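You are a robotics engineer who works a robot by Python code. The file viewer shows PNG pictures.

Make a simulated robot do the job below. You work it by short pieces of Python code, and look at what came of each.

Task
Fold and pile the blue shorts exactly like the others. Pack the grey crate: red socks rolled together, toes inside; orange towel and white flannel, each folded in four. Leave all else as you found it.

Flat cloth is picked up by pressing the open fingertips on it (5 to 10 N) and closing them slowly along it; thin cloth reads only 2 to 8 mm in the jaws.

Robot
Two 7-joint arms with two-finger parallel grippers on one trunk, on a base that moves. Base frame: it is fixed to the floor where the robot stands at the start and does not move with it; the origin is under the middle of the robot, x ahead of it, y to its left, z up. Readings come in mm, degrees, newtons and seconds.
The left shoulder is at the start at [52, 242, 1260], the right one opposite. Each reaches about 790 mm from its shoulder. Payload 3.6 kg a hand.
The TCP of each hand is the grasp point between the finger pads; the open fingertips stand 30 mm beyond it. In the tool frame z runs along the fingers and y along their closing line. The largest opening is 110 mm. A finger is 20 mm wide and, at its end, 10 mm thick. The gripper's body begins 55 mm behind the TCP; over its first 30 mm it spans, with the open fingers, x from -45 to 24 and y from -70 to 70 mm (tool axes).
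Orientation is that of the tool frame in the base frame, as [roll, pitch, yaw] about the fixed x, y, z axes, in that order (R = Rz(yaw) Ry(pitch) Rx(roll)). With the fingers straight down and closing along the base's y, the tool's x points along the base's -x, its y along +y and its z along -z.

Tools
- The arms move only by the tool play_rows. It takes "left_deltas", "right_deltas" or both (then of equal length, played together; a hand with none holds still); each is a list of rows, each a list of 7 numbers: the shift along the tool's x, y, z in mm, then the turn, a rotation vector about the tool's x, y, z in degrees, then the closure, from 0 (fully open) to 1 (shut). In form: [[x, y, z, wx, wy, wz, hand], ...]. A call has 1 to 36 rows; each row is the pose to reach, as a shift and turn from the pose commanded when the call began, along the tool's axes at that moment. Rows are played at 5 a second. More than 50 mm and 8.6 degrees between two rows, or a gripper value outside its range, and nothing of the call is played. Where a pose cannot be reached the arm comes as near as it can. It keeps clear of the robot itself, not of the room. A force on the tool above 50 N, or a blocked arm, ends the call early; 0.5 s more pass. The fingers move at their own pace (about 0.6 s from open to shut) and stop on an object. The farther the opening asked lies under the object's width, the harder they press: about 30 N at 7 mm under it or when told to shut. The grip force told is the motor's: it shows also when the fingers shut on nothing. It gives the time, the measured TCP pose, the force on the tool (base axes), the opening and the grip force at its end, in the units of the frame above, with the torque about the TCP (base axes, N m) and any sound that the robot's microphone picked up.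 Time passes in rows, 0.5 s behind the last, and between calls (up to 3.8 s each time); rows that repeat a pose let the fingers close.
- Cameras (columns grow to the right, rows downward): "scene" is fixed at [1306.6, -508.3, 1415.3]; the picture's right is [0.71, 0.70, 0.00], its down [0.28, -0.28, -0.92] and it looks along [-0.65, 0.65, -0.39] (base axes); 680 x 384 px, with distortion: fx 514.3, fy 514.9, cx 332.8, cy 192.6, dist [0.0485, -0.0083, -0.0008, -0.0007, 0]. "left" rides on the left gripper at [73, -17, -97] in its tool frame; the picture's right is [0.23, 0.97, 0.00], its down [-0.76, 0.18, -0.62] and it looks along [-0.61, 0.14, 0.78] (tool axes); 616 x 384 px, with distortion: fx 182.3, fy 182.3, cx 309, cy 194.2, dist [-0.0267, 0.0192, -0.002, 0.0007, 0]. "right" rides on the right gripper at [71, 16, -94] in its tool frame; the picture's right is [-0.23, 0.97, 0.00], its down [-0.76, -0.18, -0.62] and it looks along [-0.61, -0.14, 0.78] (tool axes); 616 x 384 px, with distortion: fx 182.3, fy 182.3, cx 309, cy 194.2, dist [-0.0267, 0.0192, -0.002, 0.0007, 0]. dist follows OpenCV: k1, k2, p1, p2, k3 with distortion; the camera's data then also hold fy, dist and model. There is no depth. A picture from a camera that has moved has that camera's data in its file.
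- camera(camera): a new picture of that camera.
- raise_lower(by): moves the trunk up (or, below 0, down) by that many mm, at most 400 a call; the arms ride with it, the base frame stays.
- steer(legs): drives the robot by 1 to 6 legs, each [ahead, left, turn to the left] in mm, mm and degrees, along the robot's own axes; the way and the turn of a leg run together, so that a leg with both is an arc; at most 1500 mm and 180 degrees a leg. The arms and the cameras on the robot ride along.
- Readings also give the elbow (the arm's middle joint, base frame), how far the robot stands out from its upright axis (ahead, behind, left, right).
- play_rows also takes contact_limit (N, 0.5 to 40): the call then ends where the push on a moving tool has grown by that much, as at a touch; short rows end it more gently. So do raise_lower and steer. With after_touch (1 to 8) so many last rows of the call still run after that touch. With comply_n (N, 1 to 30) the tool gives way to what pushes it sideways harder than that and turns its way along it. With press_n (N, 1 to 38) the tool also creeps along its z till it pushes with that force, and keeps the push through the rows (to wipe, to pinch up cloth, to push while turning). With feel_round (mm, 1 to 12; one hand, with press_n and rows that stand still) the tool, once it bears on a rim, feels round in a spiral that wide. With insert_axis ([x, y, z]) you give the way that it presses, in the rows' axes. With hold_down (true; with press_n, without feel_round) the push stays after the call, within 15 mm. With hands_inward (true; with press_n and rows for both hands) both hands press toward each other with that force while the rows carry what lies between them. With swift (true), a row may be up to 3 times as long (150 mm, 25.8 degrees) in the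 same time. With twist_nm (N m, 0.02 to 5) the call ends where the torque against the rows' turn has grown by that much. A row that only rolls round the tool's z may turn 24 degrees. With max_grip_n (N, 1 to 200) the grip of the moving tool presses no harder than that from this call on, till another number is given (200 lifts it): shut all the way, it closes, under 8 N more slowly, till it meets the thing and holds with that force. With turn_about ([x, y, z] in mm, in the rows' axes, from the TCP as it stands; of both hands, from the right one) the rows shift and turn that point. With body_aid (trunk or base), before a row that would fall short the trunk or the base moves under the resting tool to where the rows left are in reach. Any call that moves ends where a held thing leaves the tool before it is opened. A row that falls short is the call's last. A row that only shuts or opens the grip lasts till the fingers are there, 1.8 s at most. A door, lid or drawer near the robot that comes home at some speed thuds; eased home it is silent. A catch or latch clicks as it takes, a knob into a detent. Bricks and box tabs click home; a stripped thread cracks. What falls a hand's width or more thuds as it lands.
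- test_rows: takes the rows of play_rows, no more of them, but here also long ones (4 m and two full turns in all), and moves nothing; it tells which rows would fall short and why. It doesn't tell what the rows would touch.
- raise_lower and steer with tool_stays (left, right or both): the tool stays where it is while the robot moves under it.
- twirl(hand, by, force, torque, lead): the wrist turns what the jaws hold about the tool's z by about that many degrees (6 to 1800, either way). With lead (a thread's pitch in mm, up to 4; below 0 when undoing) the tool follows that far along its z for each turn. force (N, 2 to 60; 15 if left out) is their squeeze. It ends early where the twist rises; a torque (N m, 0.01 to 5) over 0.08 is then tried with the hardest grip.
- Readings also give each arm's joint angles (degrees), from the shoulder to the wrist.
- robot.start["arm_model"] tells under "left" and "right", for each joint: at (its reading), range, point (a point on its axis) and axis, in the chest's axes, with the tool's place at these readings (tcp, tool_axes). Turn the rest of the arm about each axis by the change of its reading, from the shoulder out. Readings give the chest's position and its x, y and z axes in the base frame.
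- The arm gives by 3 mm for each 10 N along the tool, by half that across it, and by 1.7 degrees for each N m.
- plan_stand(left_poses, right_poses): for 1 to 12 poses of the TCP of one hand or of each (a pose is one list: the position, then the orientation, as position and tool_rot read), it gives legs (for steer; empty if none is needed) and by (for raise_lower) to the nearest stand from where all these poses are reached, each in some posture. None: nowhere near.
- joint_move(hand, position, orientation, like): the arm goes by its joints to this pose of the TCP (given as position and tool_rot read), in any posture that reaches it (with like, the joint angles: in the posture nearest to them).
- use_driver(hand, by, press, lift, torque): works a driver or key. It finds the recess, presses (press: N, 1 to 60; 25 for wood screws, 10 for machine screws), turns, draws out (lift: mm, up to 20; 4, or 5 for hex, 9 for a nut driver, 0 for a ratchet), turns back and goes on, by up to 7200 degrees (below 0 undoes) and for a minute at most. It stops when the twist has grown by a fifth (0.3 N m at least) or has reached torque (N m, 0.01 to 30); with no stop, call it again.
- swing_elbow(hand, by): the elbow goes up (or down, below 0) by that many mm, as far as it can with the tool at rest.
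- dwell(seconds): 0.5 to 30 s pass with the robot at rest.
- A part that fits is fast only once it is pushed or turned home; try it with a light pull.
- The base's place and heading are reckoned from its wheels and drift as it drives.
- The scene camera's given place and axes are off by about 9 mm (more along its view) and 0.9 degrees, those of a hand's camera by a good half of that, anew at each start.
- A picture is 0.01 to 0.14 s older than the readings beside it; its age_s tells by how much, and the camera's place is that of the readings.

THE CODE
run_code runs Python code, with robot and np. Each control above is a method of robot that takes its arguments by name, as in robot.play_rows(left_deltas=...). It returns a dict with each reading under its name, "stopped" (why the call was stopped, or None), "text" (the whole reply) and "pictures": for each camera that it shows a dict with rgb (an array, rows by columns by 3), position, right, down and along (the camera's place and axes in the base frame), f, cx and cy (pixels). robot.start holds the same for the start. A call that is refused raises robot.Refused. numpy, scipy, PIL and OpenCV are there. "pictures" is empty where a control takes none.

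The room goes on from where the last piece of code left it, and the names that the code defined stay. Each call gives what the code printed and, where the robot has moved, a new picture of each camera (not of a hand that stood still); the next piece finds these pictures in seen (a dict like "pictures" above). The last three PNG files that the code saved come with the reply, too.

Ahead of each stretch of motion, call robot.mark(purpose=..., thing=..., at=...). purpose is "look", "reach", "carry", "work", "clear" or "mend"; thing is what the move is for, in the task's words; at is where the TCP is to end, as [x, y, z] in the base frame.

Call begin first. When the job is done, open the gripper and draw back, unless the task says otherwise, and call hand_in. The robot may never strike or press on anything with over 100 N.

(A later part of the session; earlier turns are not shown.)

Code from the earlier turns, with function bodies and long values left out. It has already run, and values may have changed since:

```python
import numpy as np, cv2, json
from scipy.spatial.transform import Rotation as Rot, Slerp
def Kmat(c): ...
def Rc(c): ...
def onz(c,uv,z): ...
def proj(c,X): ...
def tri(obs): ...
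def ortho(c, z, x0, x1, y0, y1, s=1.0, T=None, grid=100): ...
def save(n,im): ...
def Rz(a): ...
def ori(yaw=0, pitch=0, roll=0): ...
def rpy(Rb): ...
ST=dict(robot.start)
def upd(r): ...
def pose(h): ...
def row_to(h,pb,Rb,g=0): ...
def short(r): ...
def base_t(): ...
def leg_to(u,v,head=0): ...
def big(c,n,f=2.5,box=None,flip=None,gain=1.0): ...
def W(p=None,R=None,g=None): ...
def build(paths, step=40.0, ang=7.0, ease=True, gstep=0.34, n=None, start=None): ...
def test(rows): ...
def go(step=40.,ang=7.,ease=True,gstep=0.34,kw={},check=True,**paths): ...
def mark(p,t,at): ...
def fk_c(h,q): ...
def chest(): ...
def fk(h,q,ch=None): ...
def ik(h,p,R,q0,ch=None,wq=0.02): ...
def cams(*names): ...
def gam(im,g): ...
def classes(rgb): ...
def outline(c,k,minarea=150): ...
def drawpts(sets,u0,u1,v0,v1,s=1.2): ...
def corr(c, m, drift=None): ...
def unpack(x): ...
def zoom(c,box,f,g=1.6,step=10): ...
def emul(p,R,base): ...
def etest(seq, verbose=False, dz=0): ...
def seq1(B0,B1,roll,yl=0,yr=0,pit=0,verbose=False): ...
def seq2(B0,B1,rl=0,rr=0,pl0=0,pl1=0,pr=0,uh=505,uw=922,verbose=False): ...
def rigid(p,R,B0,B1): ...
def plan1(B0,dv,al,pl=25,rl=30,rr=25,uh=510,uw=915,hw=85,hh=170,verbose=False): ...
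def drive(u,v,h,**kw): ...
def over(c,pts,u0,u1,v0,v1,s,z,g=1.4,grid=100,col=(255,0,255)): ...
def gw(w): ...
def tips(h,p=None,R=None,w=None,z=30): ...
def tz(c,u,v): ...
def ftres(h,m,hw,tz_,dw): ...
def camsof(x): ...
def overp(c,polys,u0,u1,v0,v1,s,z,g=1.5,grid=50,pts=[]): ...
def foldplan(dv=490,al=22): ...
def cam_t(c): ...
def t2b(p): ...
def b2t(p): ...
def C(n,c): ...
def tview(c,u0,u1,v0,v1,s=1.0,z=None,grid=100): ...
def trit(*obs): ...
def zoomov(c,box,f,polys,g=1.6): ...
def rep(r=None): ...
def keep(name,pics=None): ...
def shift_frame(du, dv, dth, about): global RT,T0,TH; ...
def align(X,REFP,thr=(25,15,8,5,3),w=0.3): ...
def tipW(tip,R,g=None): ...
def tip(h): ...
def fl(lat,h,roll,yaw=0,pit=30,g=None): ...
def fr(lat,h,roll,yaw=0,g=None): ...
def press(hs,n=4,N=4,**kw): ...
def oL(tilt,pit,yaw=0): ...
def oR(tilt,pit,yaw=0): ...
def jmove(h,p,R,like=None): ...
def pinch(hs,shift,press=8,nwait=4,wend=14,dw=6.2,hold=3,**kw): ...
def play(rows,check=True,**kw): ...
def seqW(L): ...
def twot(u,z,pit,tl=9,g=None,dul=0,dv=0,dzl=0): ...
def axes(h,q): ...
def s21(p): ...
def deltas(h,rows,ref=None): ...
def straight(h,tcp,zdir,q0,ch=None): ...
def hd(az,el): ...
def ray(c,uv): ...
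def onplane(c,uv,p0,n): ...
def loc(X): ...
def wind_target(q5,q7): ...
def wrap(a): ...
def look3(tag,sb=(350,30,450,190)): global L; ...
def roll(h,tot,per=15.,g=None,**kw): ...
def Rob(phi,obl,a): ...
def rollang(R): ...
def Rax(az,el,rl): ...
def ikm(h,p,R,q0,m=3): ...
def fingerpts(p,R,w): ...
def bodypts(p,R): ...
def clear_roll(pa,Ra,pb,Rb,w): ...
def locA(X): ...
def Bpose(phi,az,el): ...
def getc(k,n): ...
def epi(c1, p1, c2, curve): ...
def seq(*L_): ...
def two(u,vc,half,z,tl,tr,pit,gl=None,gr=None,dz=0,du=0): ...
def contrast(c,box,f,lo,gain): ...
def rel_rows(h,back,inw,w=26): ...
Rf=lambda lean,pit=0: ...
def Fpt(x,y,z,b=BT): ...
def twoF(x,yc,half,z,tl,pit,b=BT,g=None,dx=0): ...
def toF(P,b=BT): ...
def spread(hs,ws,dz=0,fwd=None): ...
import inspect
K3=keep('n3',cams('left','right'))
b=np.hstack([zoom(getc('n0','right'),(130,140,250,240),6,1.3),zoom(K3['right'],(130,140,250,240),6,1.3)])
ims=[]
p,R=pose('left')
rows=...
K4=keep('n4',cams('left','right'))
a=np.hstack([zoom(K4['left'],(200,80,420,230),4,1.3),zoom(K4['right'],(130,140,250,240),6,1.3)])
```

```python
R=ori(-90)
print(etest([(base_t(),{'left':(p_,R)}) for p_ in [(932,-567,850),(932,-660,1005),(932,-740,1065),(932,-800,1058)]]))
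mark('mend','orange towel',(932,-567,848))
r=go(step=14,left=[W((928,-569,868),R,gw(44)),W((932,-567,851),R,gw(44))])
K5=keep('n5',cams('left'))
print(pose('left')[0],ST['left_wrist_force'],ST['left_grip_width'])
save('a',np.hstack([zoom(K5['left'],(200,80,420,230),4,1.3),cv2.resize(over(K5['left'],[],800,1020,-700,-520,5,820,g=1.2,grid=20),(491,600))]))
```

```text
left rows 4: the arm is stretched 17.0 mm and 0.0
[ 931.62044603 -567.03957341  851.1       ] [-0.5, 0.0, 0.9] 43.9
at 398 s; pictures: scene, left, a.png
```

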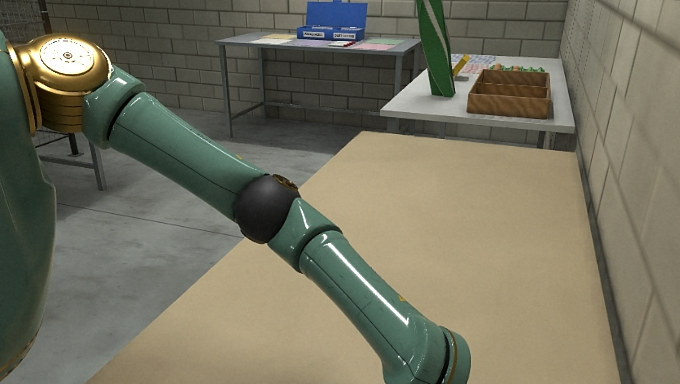

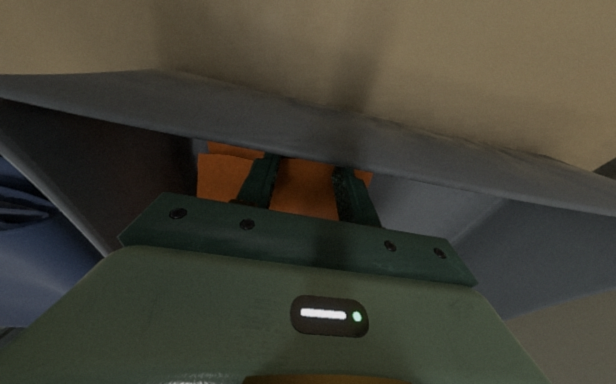

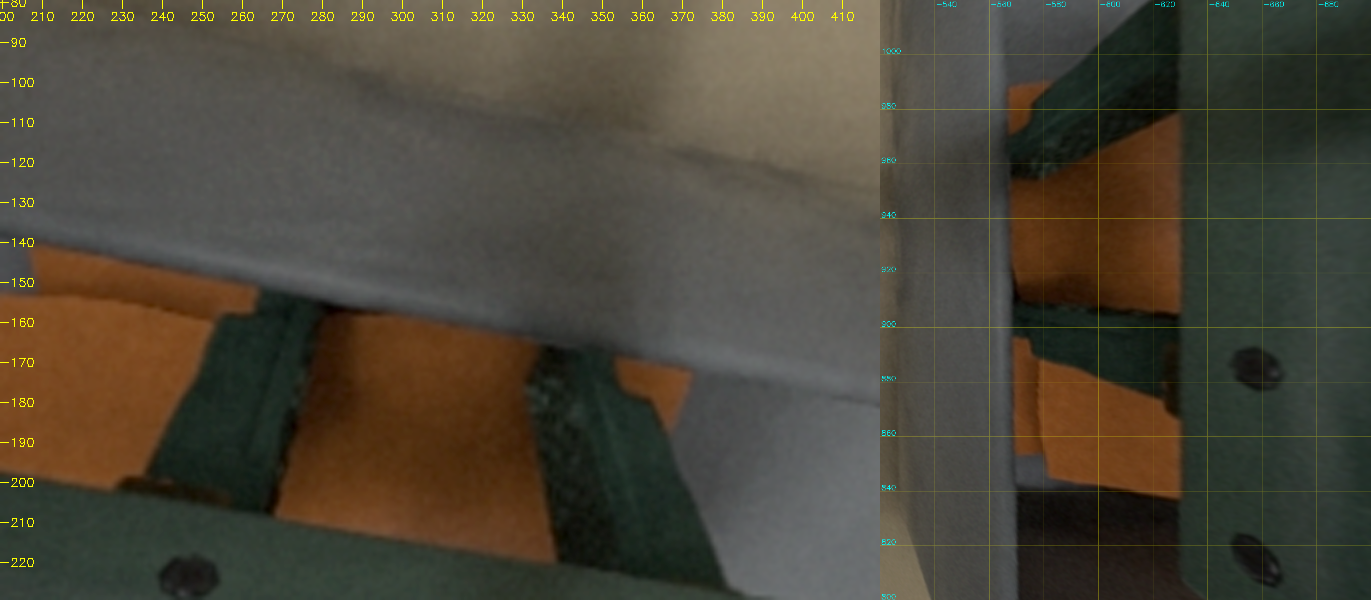

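```python
mark('mend','orange towel',(932,-567,845))
r=pinch(['left'],{},press=7,nwait=3)
print(pose('left')[0],ST['left_wrist_force'],ST['left_grip_width'],ST['left_gripper_force'])
R=ori(-90)
mark('mend','orange towel',(932,-590,912))
r=go(step=18,left=[W((932,-570,868),R),W((932,-590,912),R)])
K6=keep('n6',cams('left','right'))
print(pose('left')[0],ST['left_wrist_force'],ST['left_grip_width'])
save('a',np.hstack([zoom(K6['left'],(200,70,400,220),5,1.3),zoom(K6['right'],(130,140,250,265),6,1.3)]))
save('b',over(K6['left'],[],800,1020,-700,-520,4,815,g=1.2,grid=20))
```

```text
[ 931.56596996 -566.68315742  846.1       ] [0.7, 0.8, 7.5] 8.8 30.1
[ 932.82941942 -590.00189871  911.8       ] [-0.3, 0.2, -0.3] 7.4
at 403 s; pictures: scene, left, a.png, b.png
```

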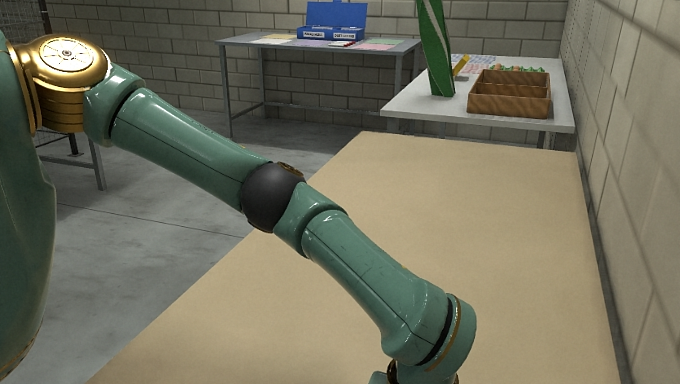

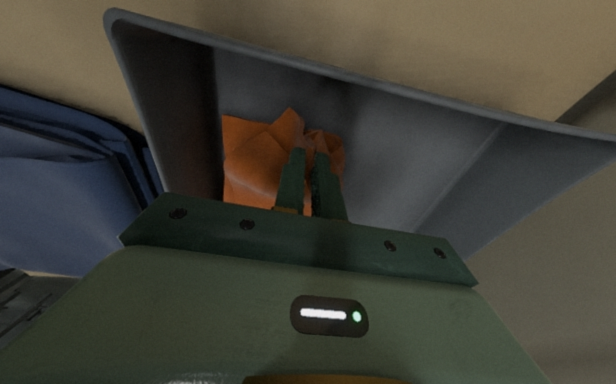

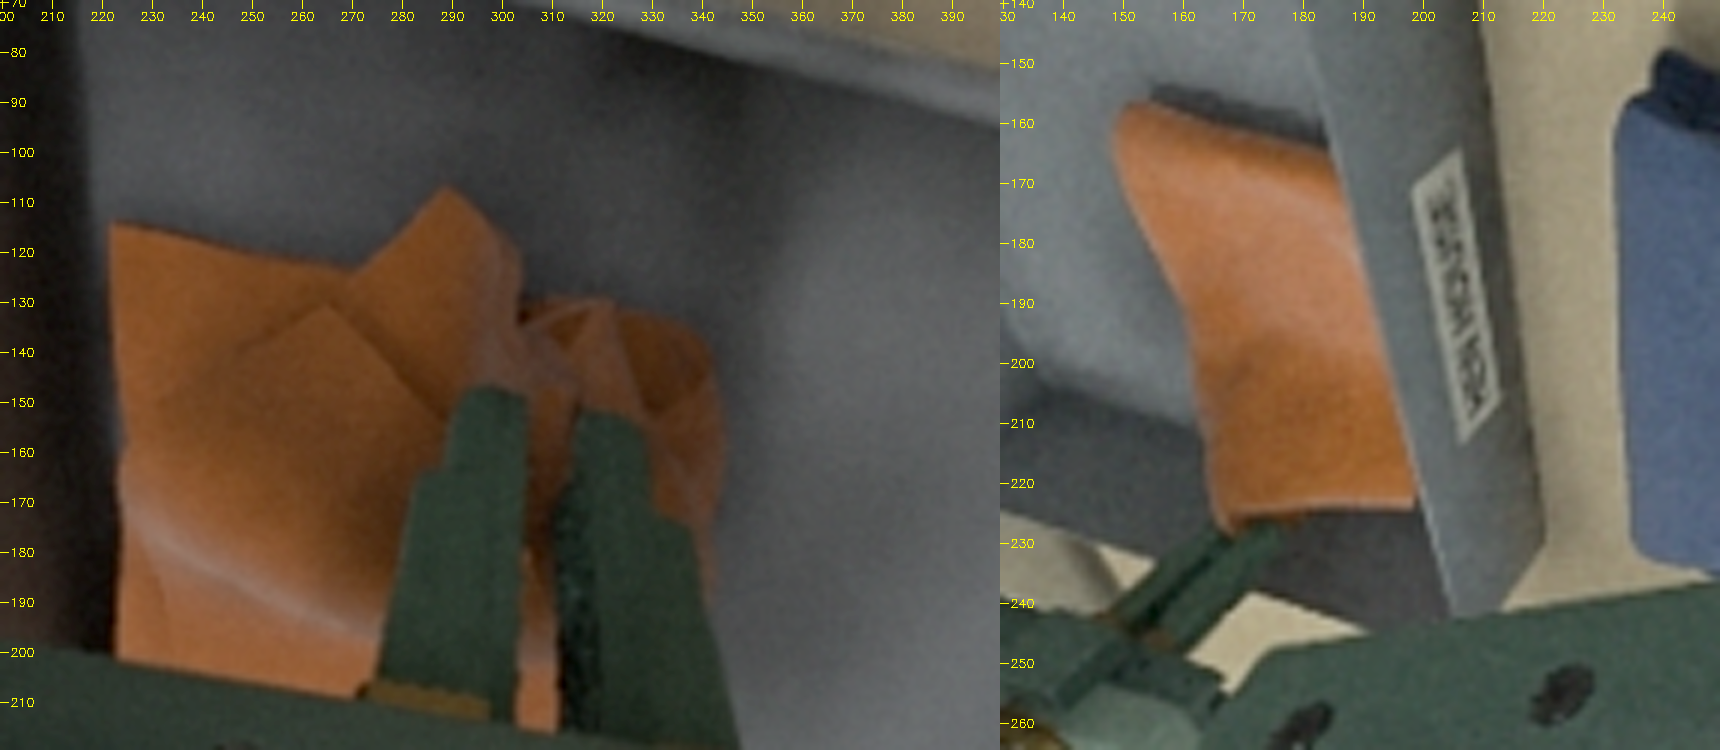

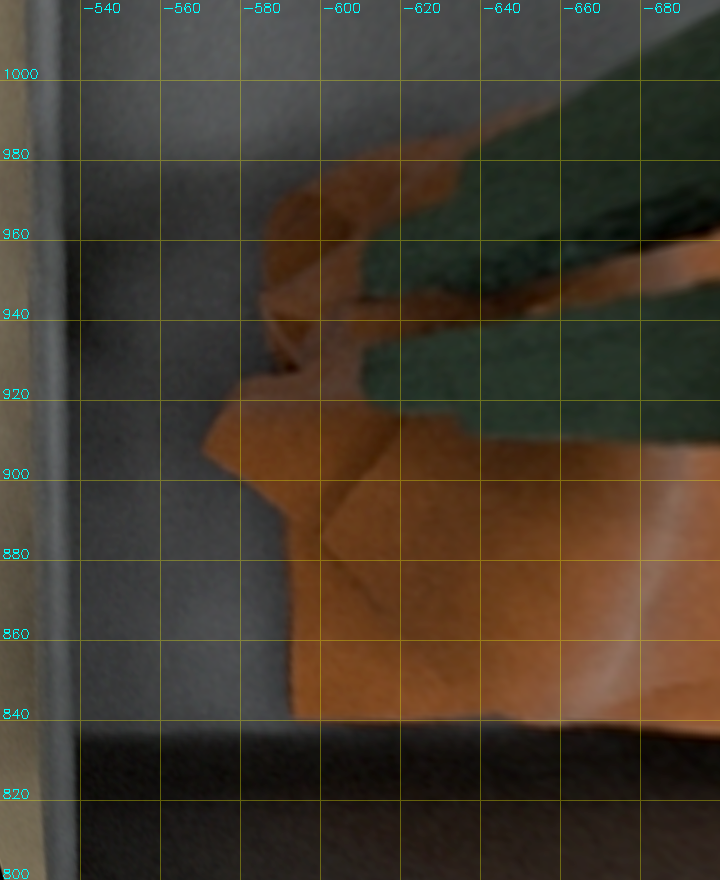

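```python
ims=[cams('left')['left']['rgb'].astype(float) for i in range(6)]
c=dict(K6['left']); c['rgb']=np.mean(ims,0).astype(np.uint8)
save('a',zoom(c,(215,100,355,220),10,1.8))
g=c['rgb'][100:220,215:355,0].astype(float); g=np.clip((g-40)/(170-40),0,1)*255
save('b',cv2.resize(np.dstack([g]*3).astype(np.uint8),None,fx=10,fy=10,interpolation=cv2.INTER_CUBIC))
```

```text
at 403 s; pictures: a.png, b.png
```

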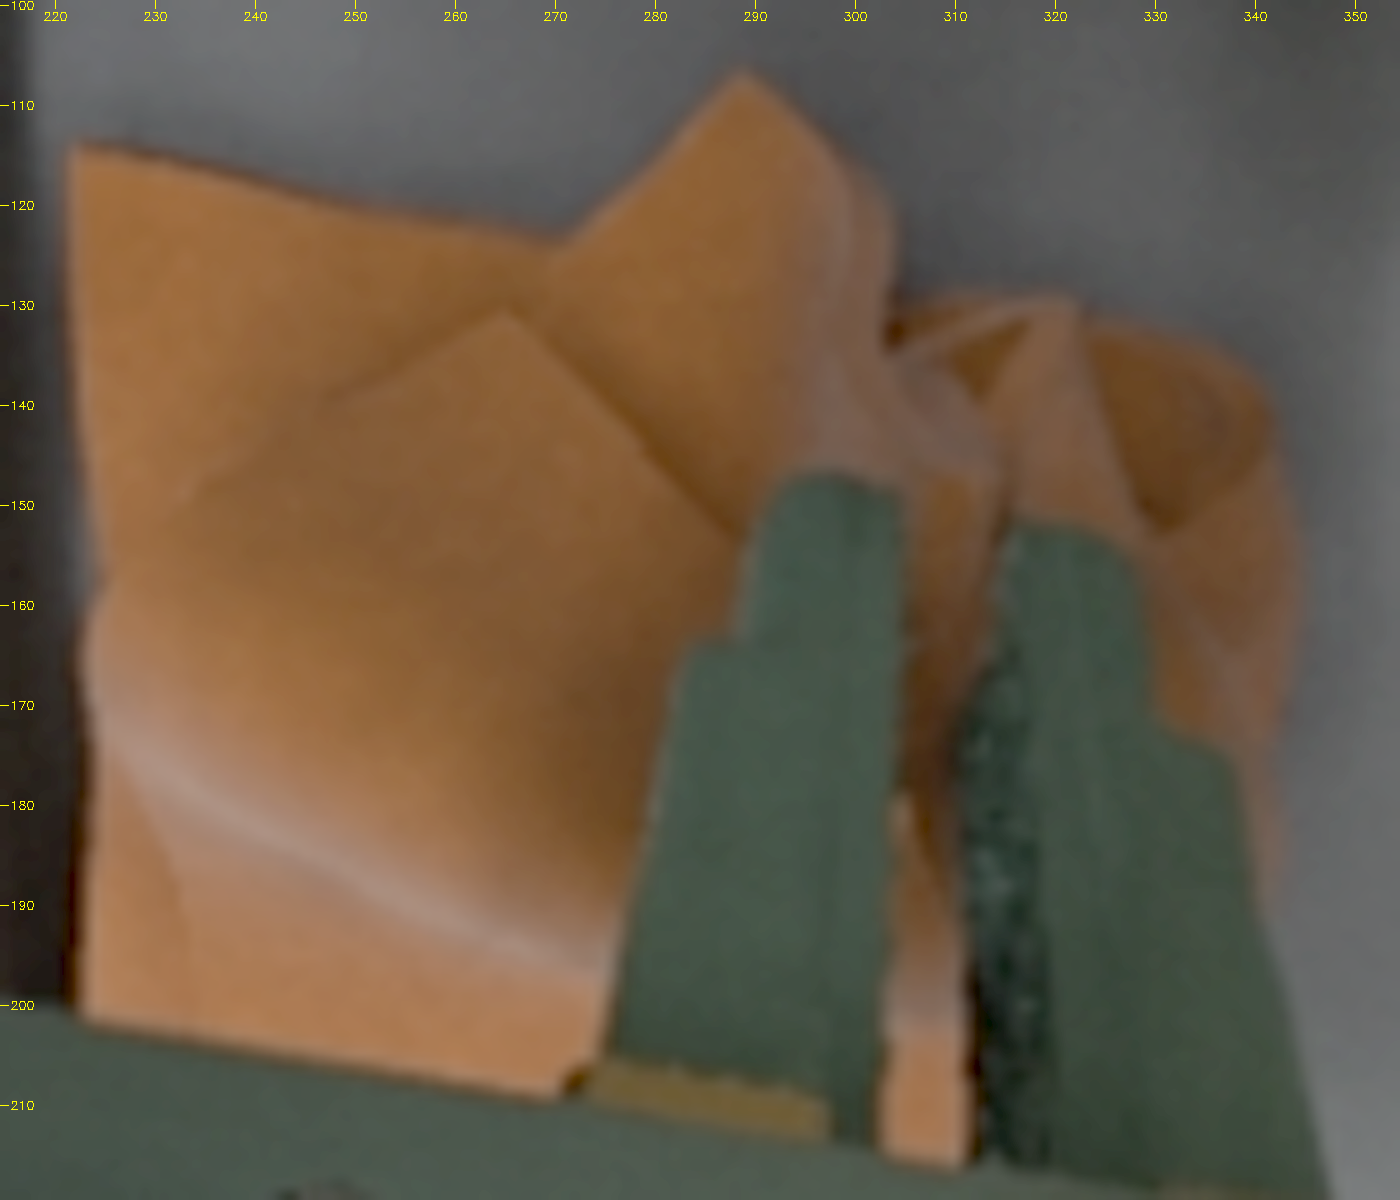

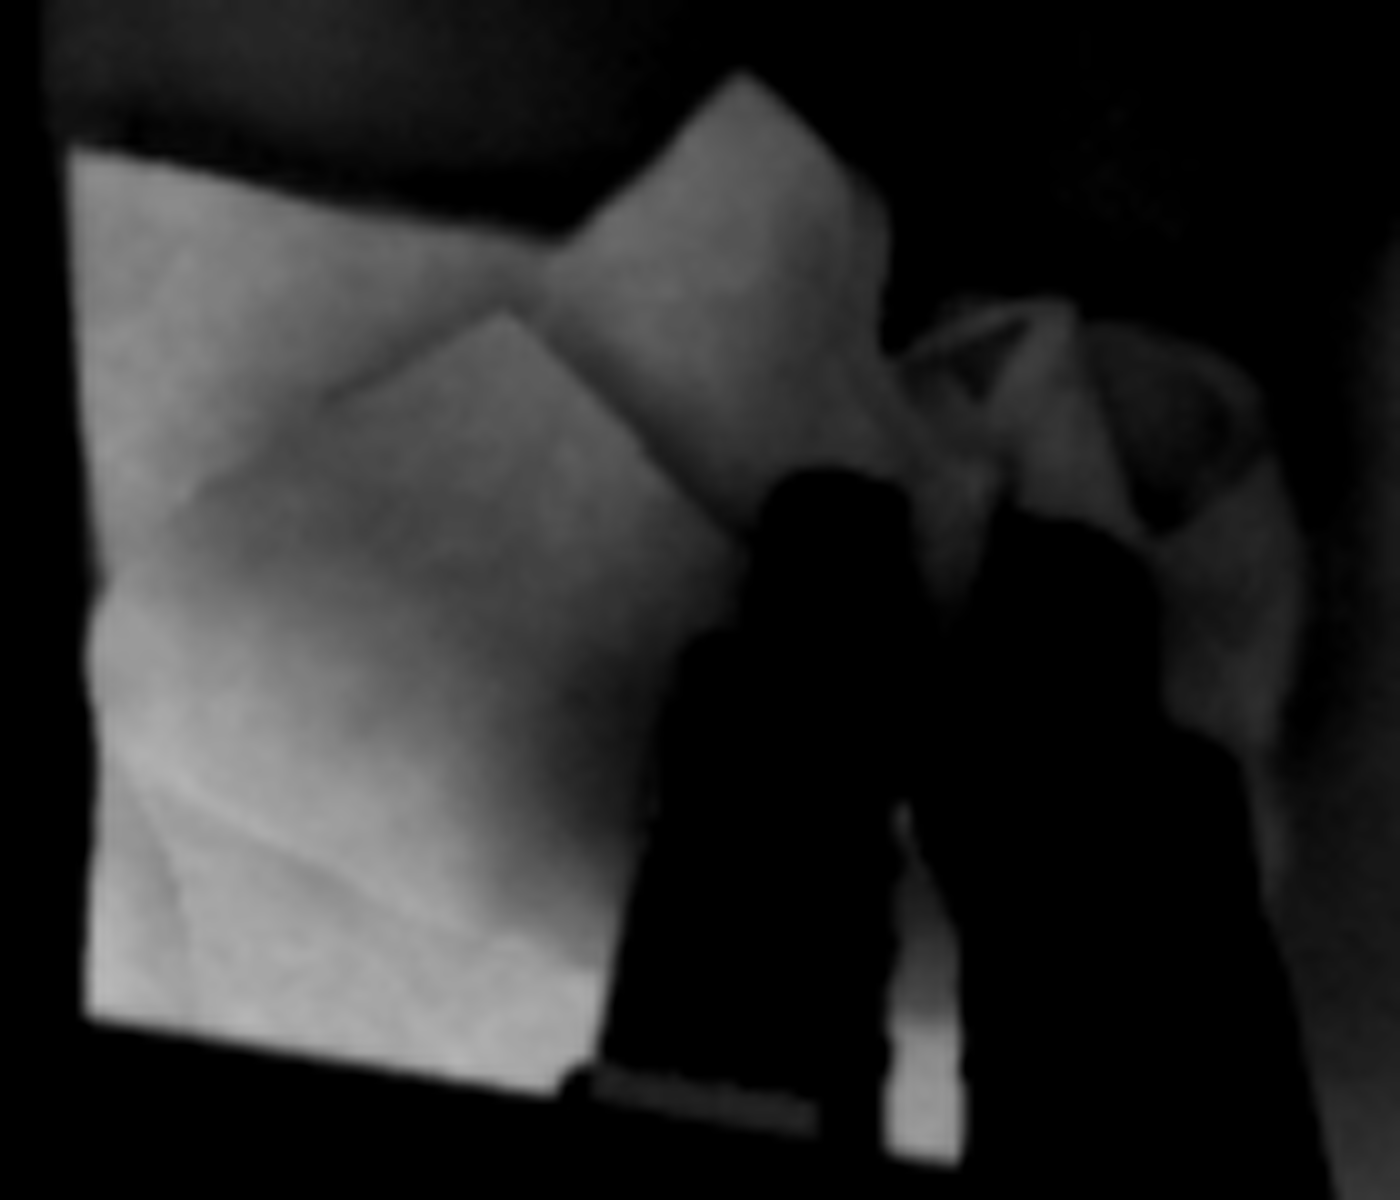

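```python
R=ori(-90)
mark('mend','orange towel',(932,-568,853))
r=go(step=14,left=[W((932,-579,888),R),W((932,-570,866),R),W((932,-568,853),R)])
K7=keep('n7',cams('left','right'))
print(pose('left')[0],ST['left_wrist_force'],ST['left_grip_width'])
save('a',np.hstack([zoom(K7['left'],(180,100,400,220),5,1.3),zoom(K7['right'],(130,140,250,240),6,1.3)]))
```

```text
[ 931.74161244 -568.19945215  854.        ] [-0.9, 0.3, 2.0] 7.6
at 405 s; pictures: scene, left, a.png
```

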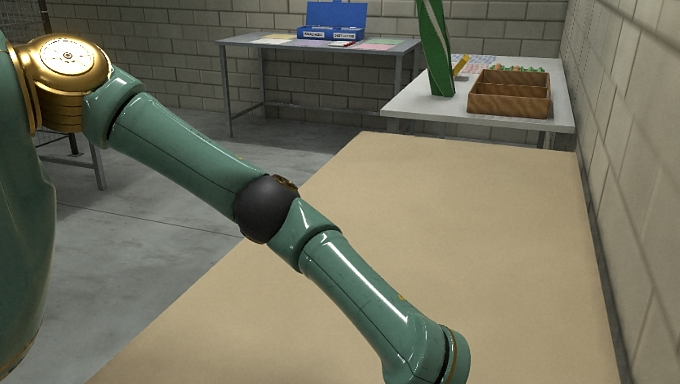

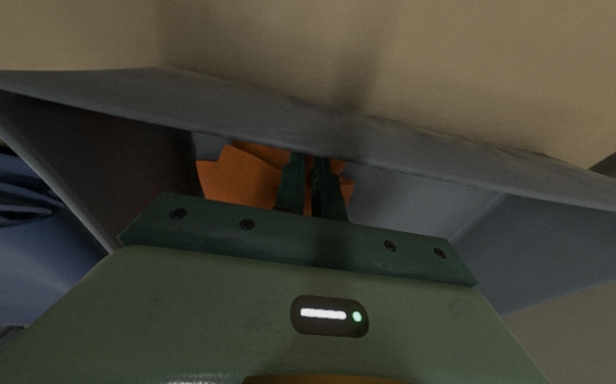

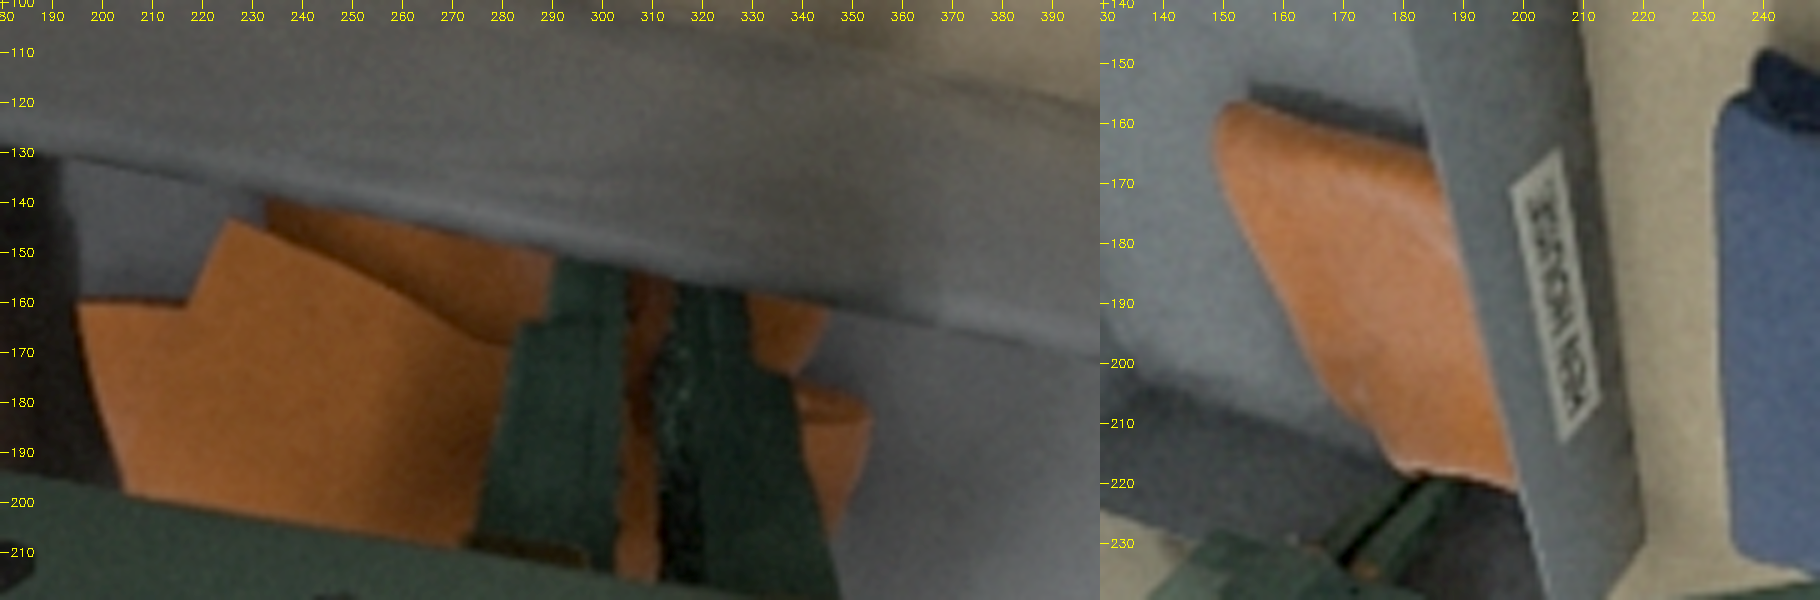

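```python
R=ori(-90)
mark('clear','orange towel',(880,-590,1040))
rows={'left':[(np.array([932,-568,849.5]),R,1.0),(np.array([932,-568,848.5]),R,gw(18)),(np.array([931,-568,848.]),R,gw(30)),(np.array([931,-568,848.]),R,gw(42)),(np.array([931,-568,849.]),R,gw(50)),(np.array([931,-569,858.]),R,gw(50))]}
r2=build({'left':[W((928,-575,930),R),W((890,-590,1040),R)]},step=40,start={'left':rows['left'][-1]})
rows['left']+=r2['left']
r=play(rows)
K8=keep('n8',cams('left','right'))
print(pose('left')[0],ST['left_wrist_force'],ST['left_grip_width'])
save('a',np.hstack([zoom(K8['left'],(220,70,420,220),5,1.3),zoom(K8['right'],(130,140,250,265),6,1.3)]))
save('b',over(K8['left'],[],800,1040,-860,-520,4,820,g=1.2,grid=20))
```

```text
[ 890.38391699 -590.40105179 1039.        ] [-0.7, 0.0, -0.3] 50.4
at 407 s; pictures: scene, left, a.png, b.png
```

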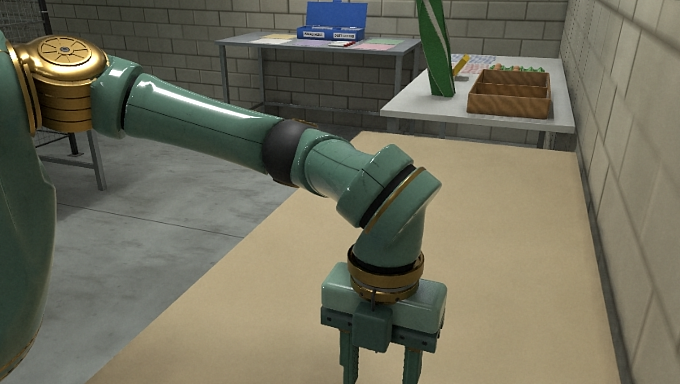

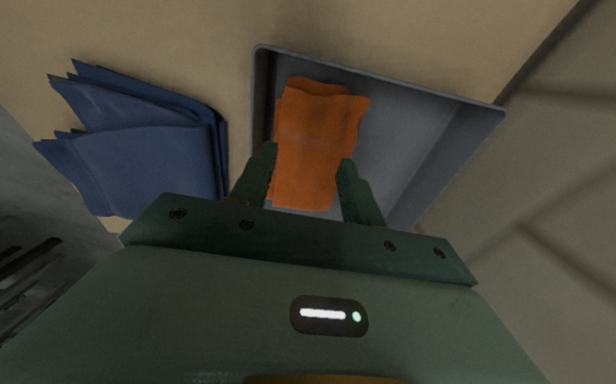

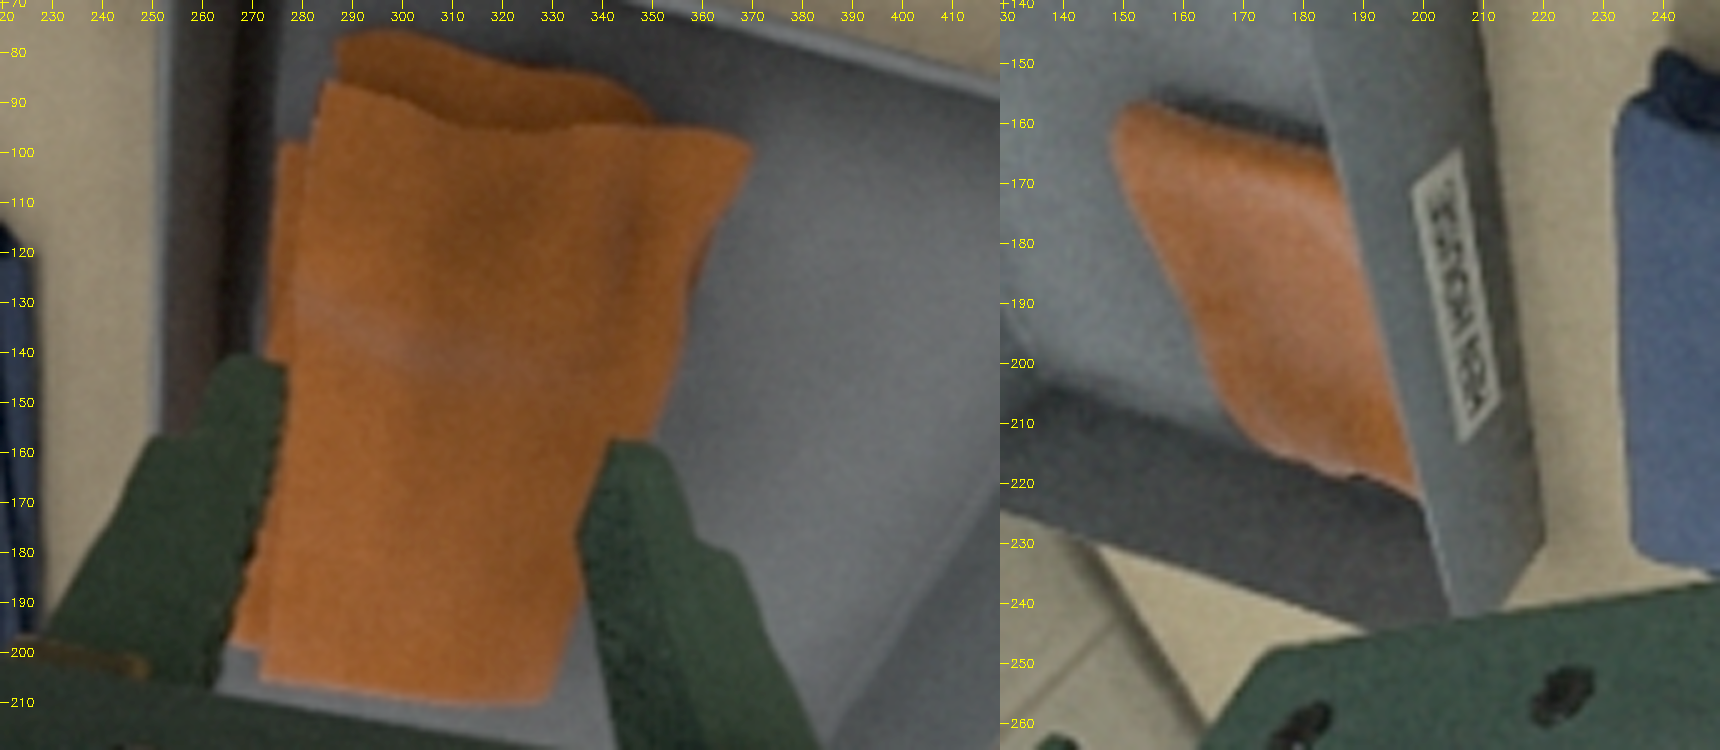

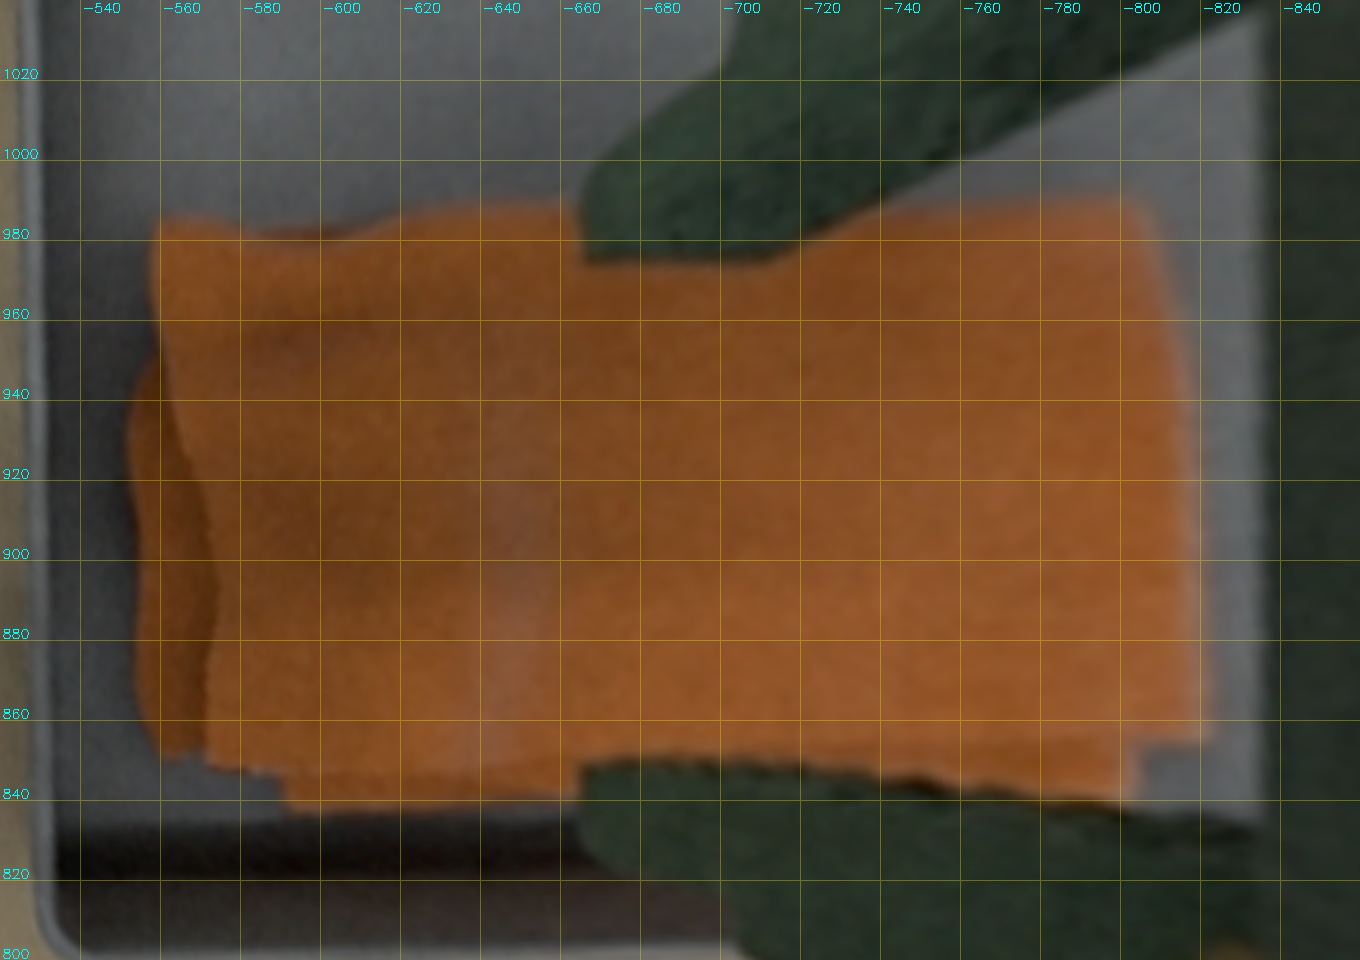

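```python
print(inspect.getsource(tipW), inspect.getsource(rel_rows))
def tp(t,R): return np.array(t,float)-30*R[:,2]
def look_ori(d,xhint):
    z=np.array(d,float); z/=np.linalg.norm(z); x=np.array(xhint,float); x-=z*(x@z); x/=np.linalg.norm(x); return np.c_[x,np.cross(z,x),z]
for B in [(245,-620,30),(248,-640,30),(250,-650,35)]:
    seq=[((912,-460,965),15),((912,-530,945),28),((912,-600,905),42),((912,-660,862),52),((912,-735,843),55),((912,-768,873),55)]
    print(B,etest([(B,{'right':(tp(t,Rf(l)),Rf(l))}) for t,l in seq]))
RL=look_ori((255,-170,-190),(0.3,0.3,1))
print(RL.round(2))
print(etest([((248,-640,30),{'left':((640,-330,1090),RL)})]))
print(ST['left_joint angles'],ST['right_joint angles'],ST['stands out'])
```

```text
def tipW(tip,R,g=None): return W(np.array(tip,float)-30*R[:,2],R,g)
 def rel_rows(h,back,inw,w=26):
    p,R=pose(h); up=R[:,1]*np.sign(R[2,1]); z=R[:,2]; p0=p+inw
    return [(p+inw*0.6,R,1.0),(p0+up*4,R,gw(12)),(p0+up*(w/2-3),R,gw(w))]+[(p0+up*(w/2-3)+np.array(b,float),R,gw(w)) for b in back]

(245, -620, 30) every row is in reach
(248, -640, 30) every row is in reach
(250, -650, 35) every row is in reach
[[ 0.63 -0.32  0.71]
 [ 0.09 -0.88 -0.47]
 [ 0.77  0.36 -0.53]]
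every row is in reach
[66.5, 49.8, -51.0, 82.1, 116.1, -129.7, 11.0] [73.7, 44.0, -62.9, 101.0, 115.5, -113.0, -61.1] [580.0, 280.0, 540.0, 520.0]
at 407 s; pictures: scene
```

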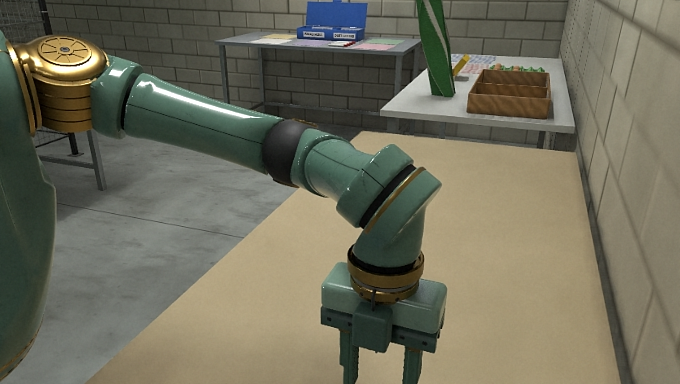

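```python
mark('carry','white flannel',(778,-553,1065))
r=drive(245,-630,30)
print(r['stopped'],base_t(),pose('left')[0],pose('right')[0])
K9=keep('n9',cams('left','right','scene'))
save('a',cv2.resize(gam(K9['right']['rgb'],1.2),None,fx=2,fy=2,interpolation=cv2.INTER_CUBIC))
save('b',over(K9['right'],[],700,1250,-1080,-380,2,893,g=1.2,grid=50))
```

```text
leg [-6.3 18.8 60.3]
None (np.float64(246.58282188443073), np.float64(-630.5837588134126), np.float64(29.700000000000003)) [ 507.92214601  -43.63831189 1038.9       ] [ 776.75758663 -559.59411995 1064.6       ]
at 411 s; pictures: scene, right, left, a.png, b.png
```

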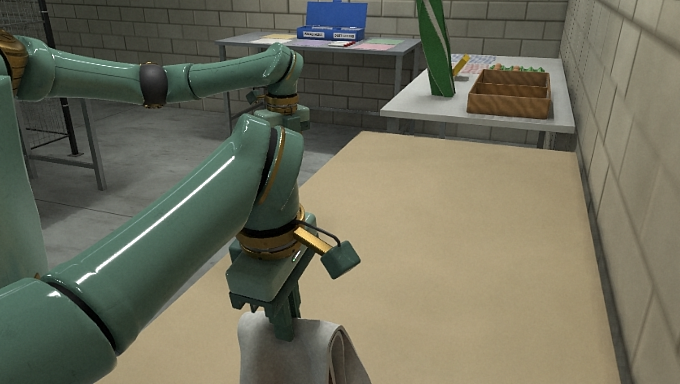

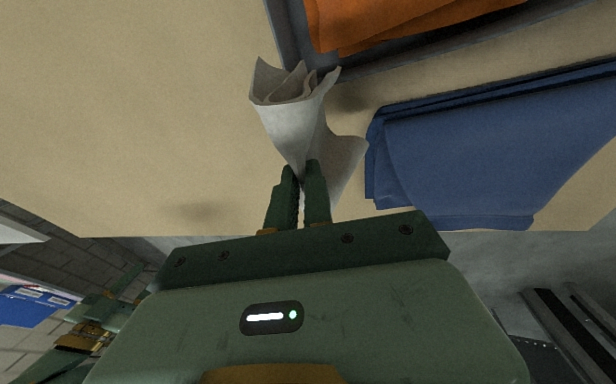

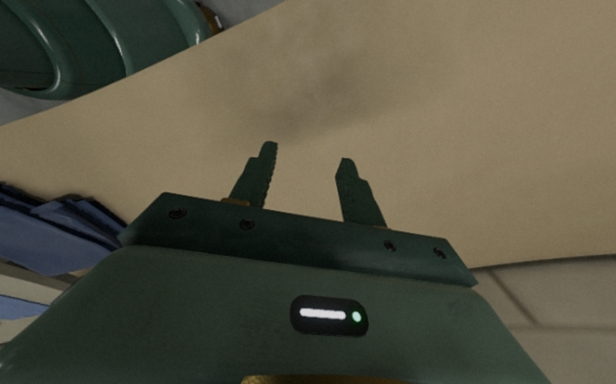

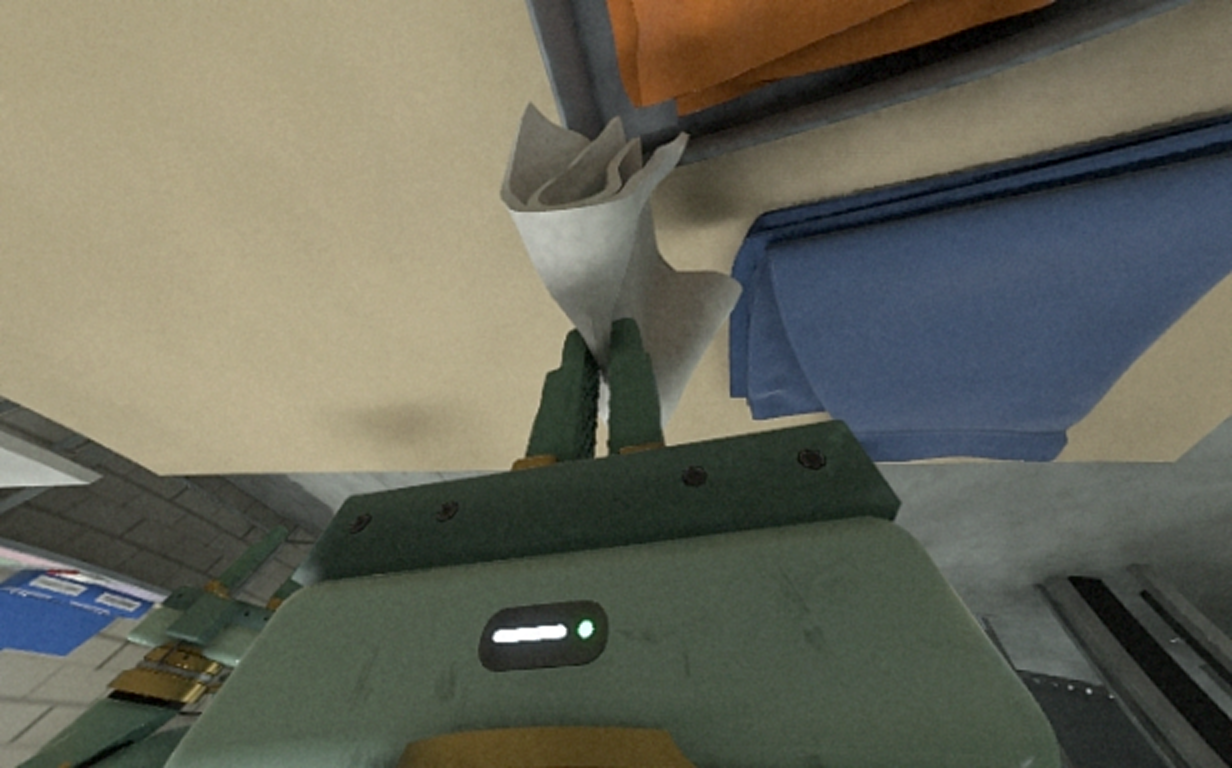

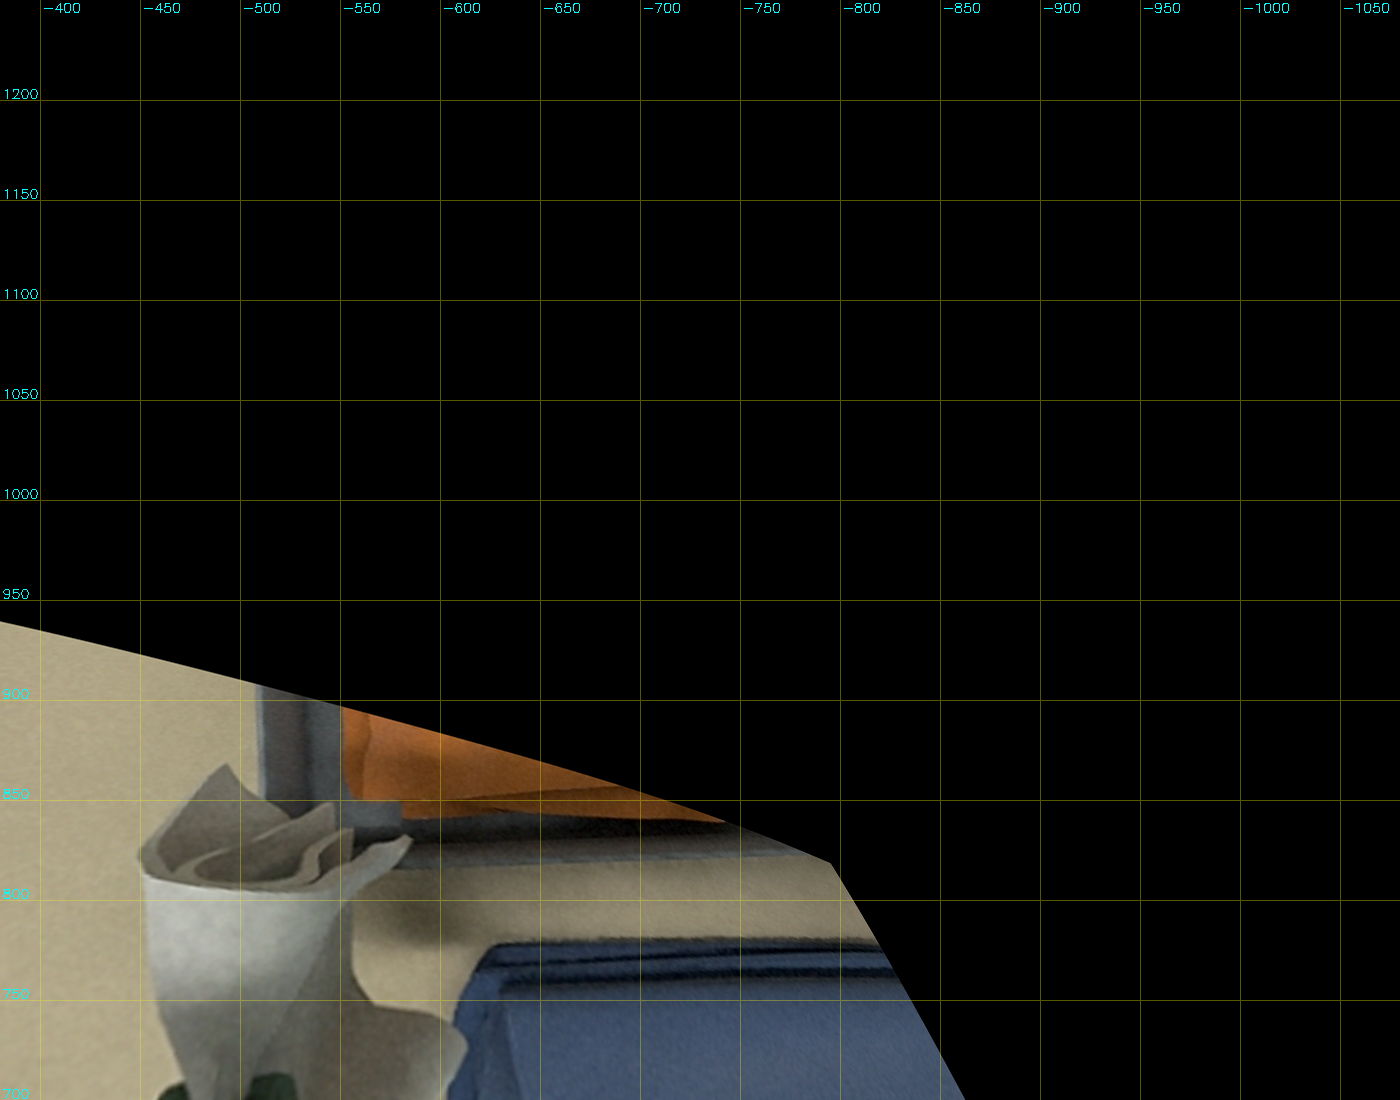

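```python
RL=look_ori((270,-130,-130),(0.3,0.0,1))
pl,Rl=pose('left')
Rm=Slerp([0,1],Rot.from_matrix([Rl,RL]))(0.5).as_matrix()
paths=dict(right=[W((850,-475,1058),Rf(13)),tipW((912,-430,985),Rf(15))],left=[W((570,-170,1060),Rm,gw(60)),W((650,-320,1050),RL,gw(70))])
rows=build(paths,step=40,ang=8); print(len(rows['left']),test(rows))
mark('carry','white flannel',tp((912,-430,985),Rf(15)))
r=play(rows)
K10=keep('n10',cams('left','right','scene'))
save('a',cv2.resize(gam(K10['left']['rgb'],1.2),None,fx=2,fy=2,interpolation=cv2.INTER_CUBIC))
save('b',over(K10['right'],[],700,1150,-1000,-380,2,893,g=1.2,grid=50))
```

```text
23 every row is in reach
at 418 s; pictures: scene, right, left, a.png, b.png
```

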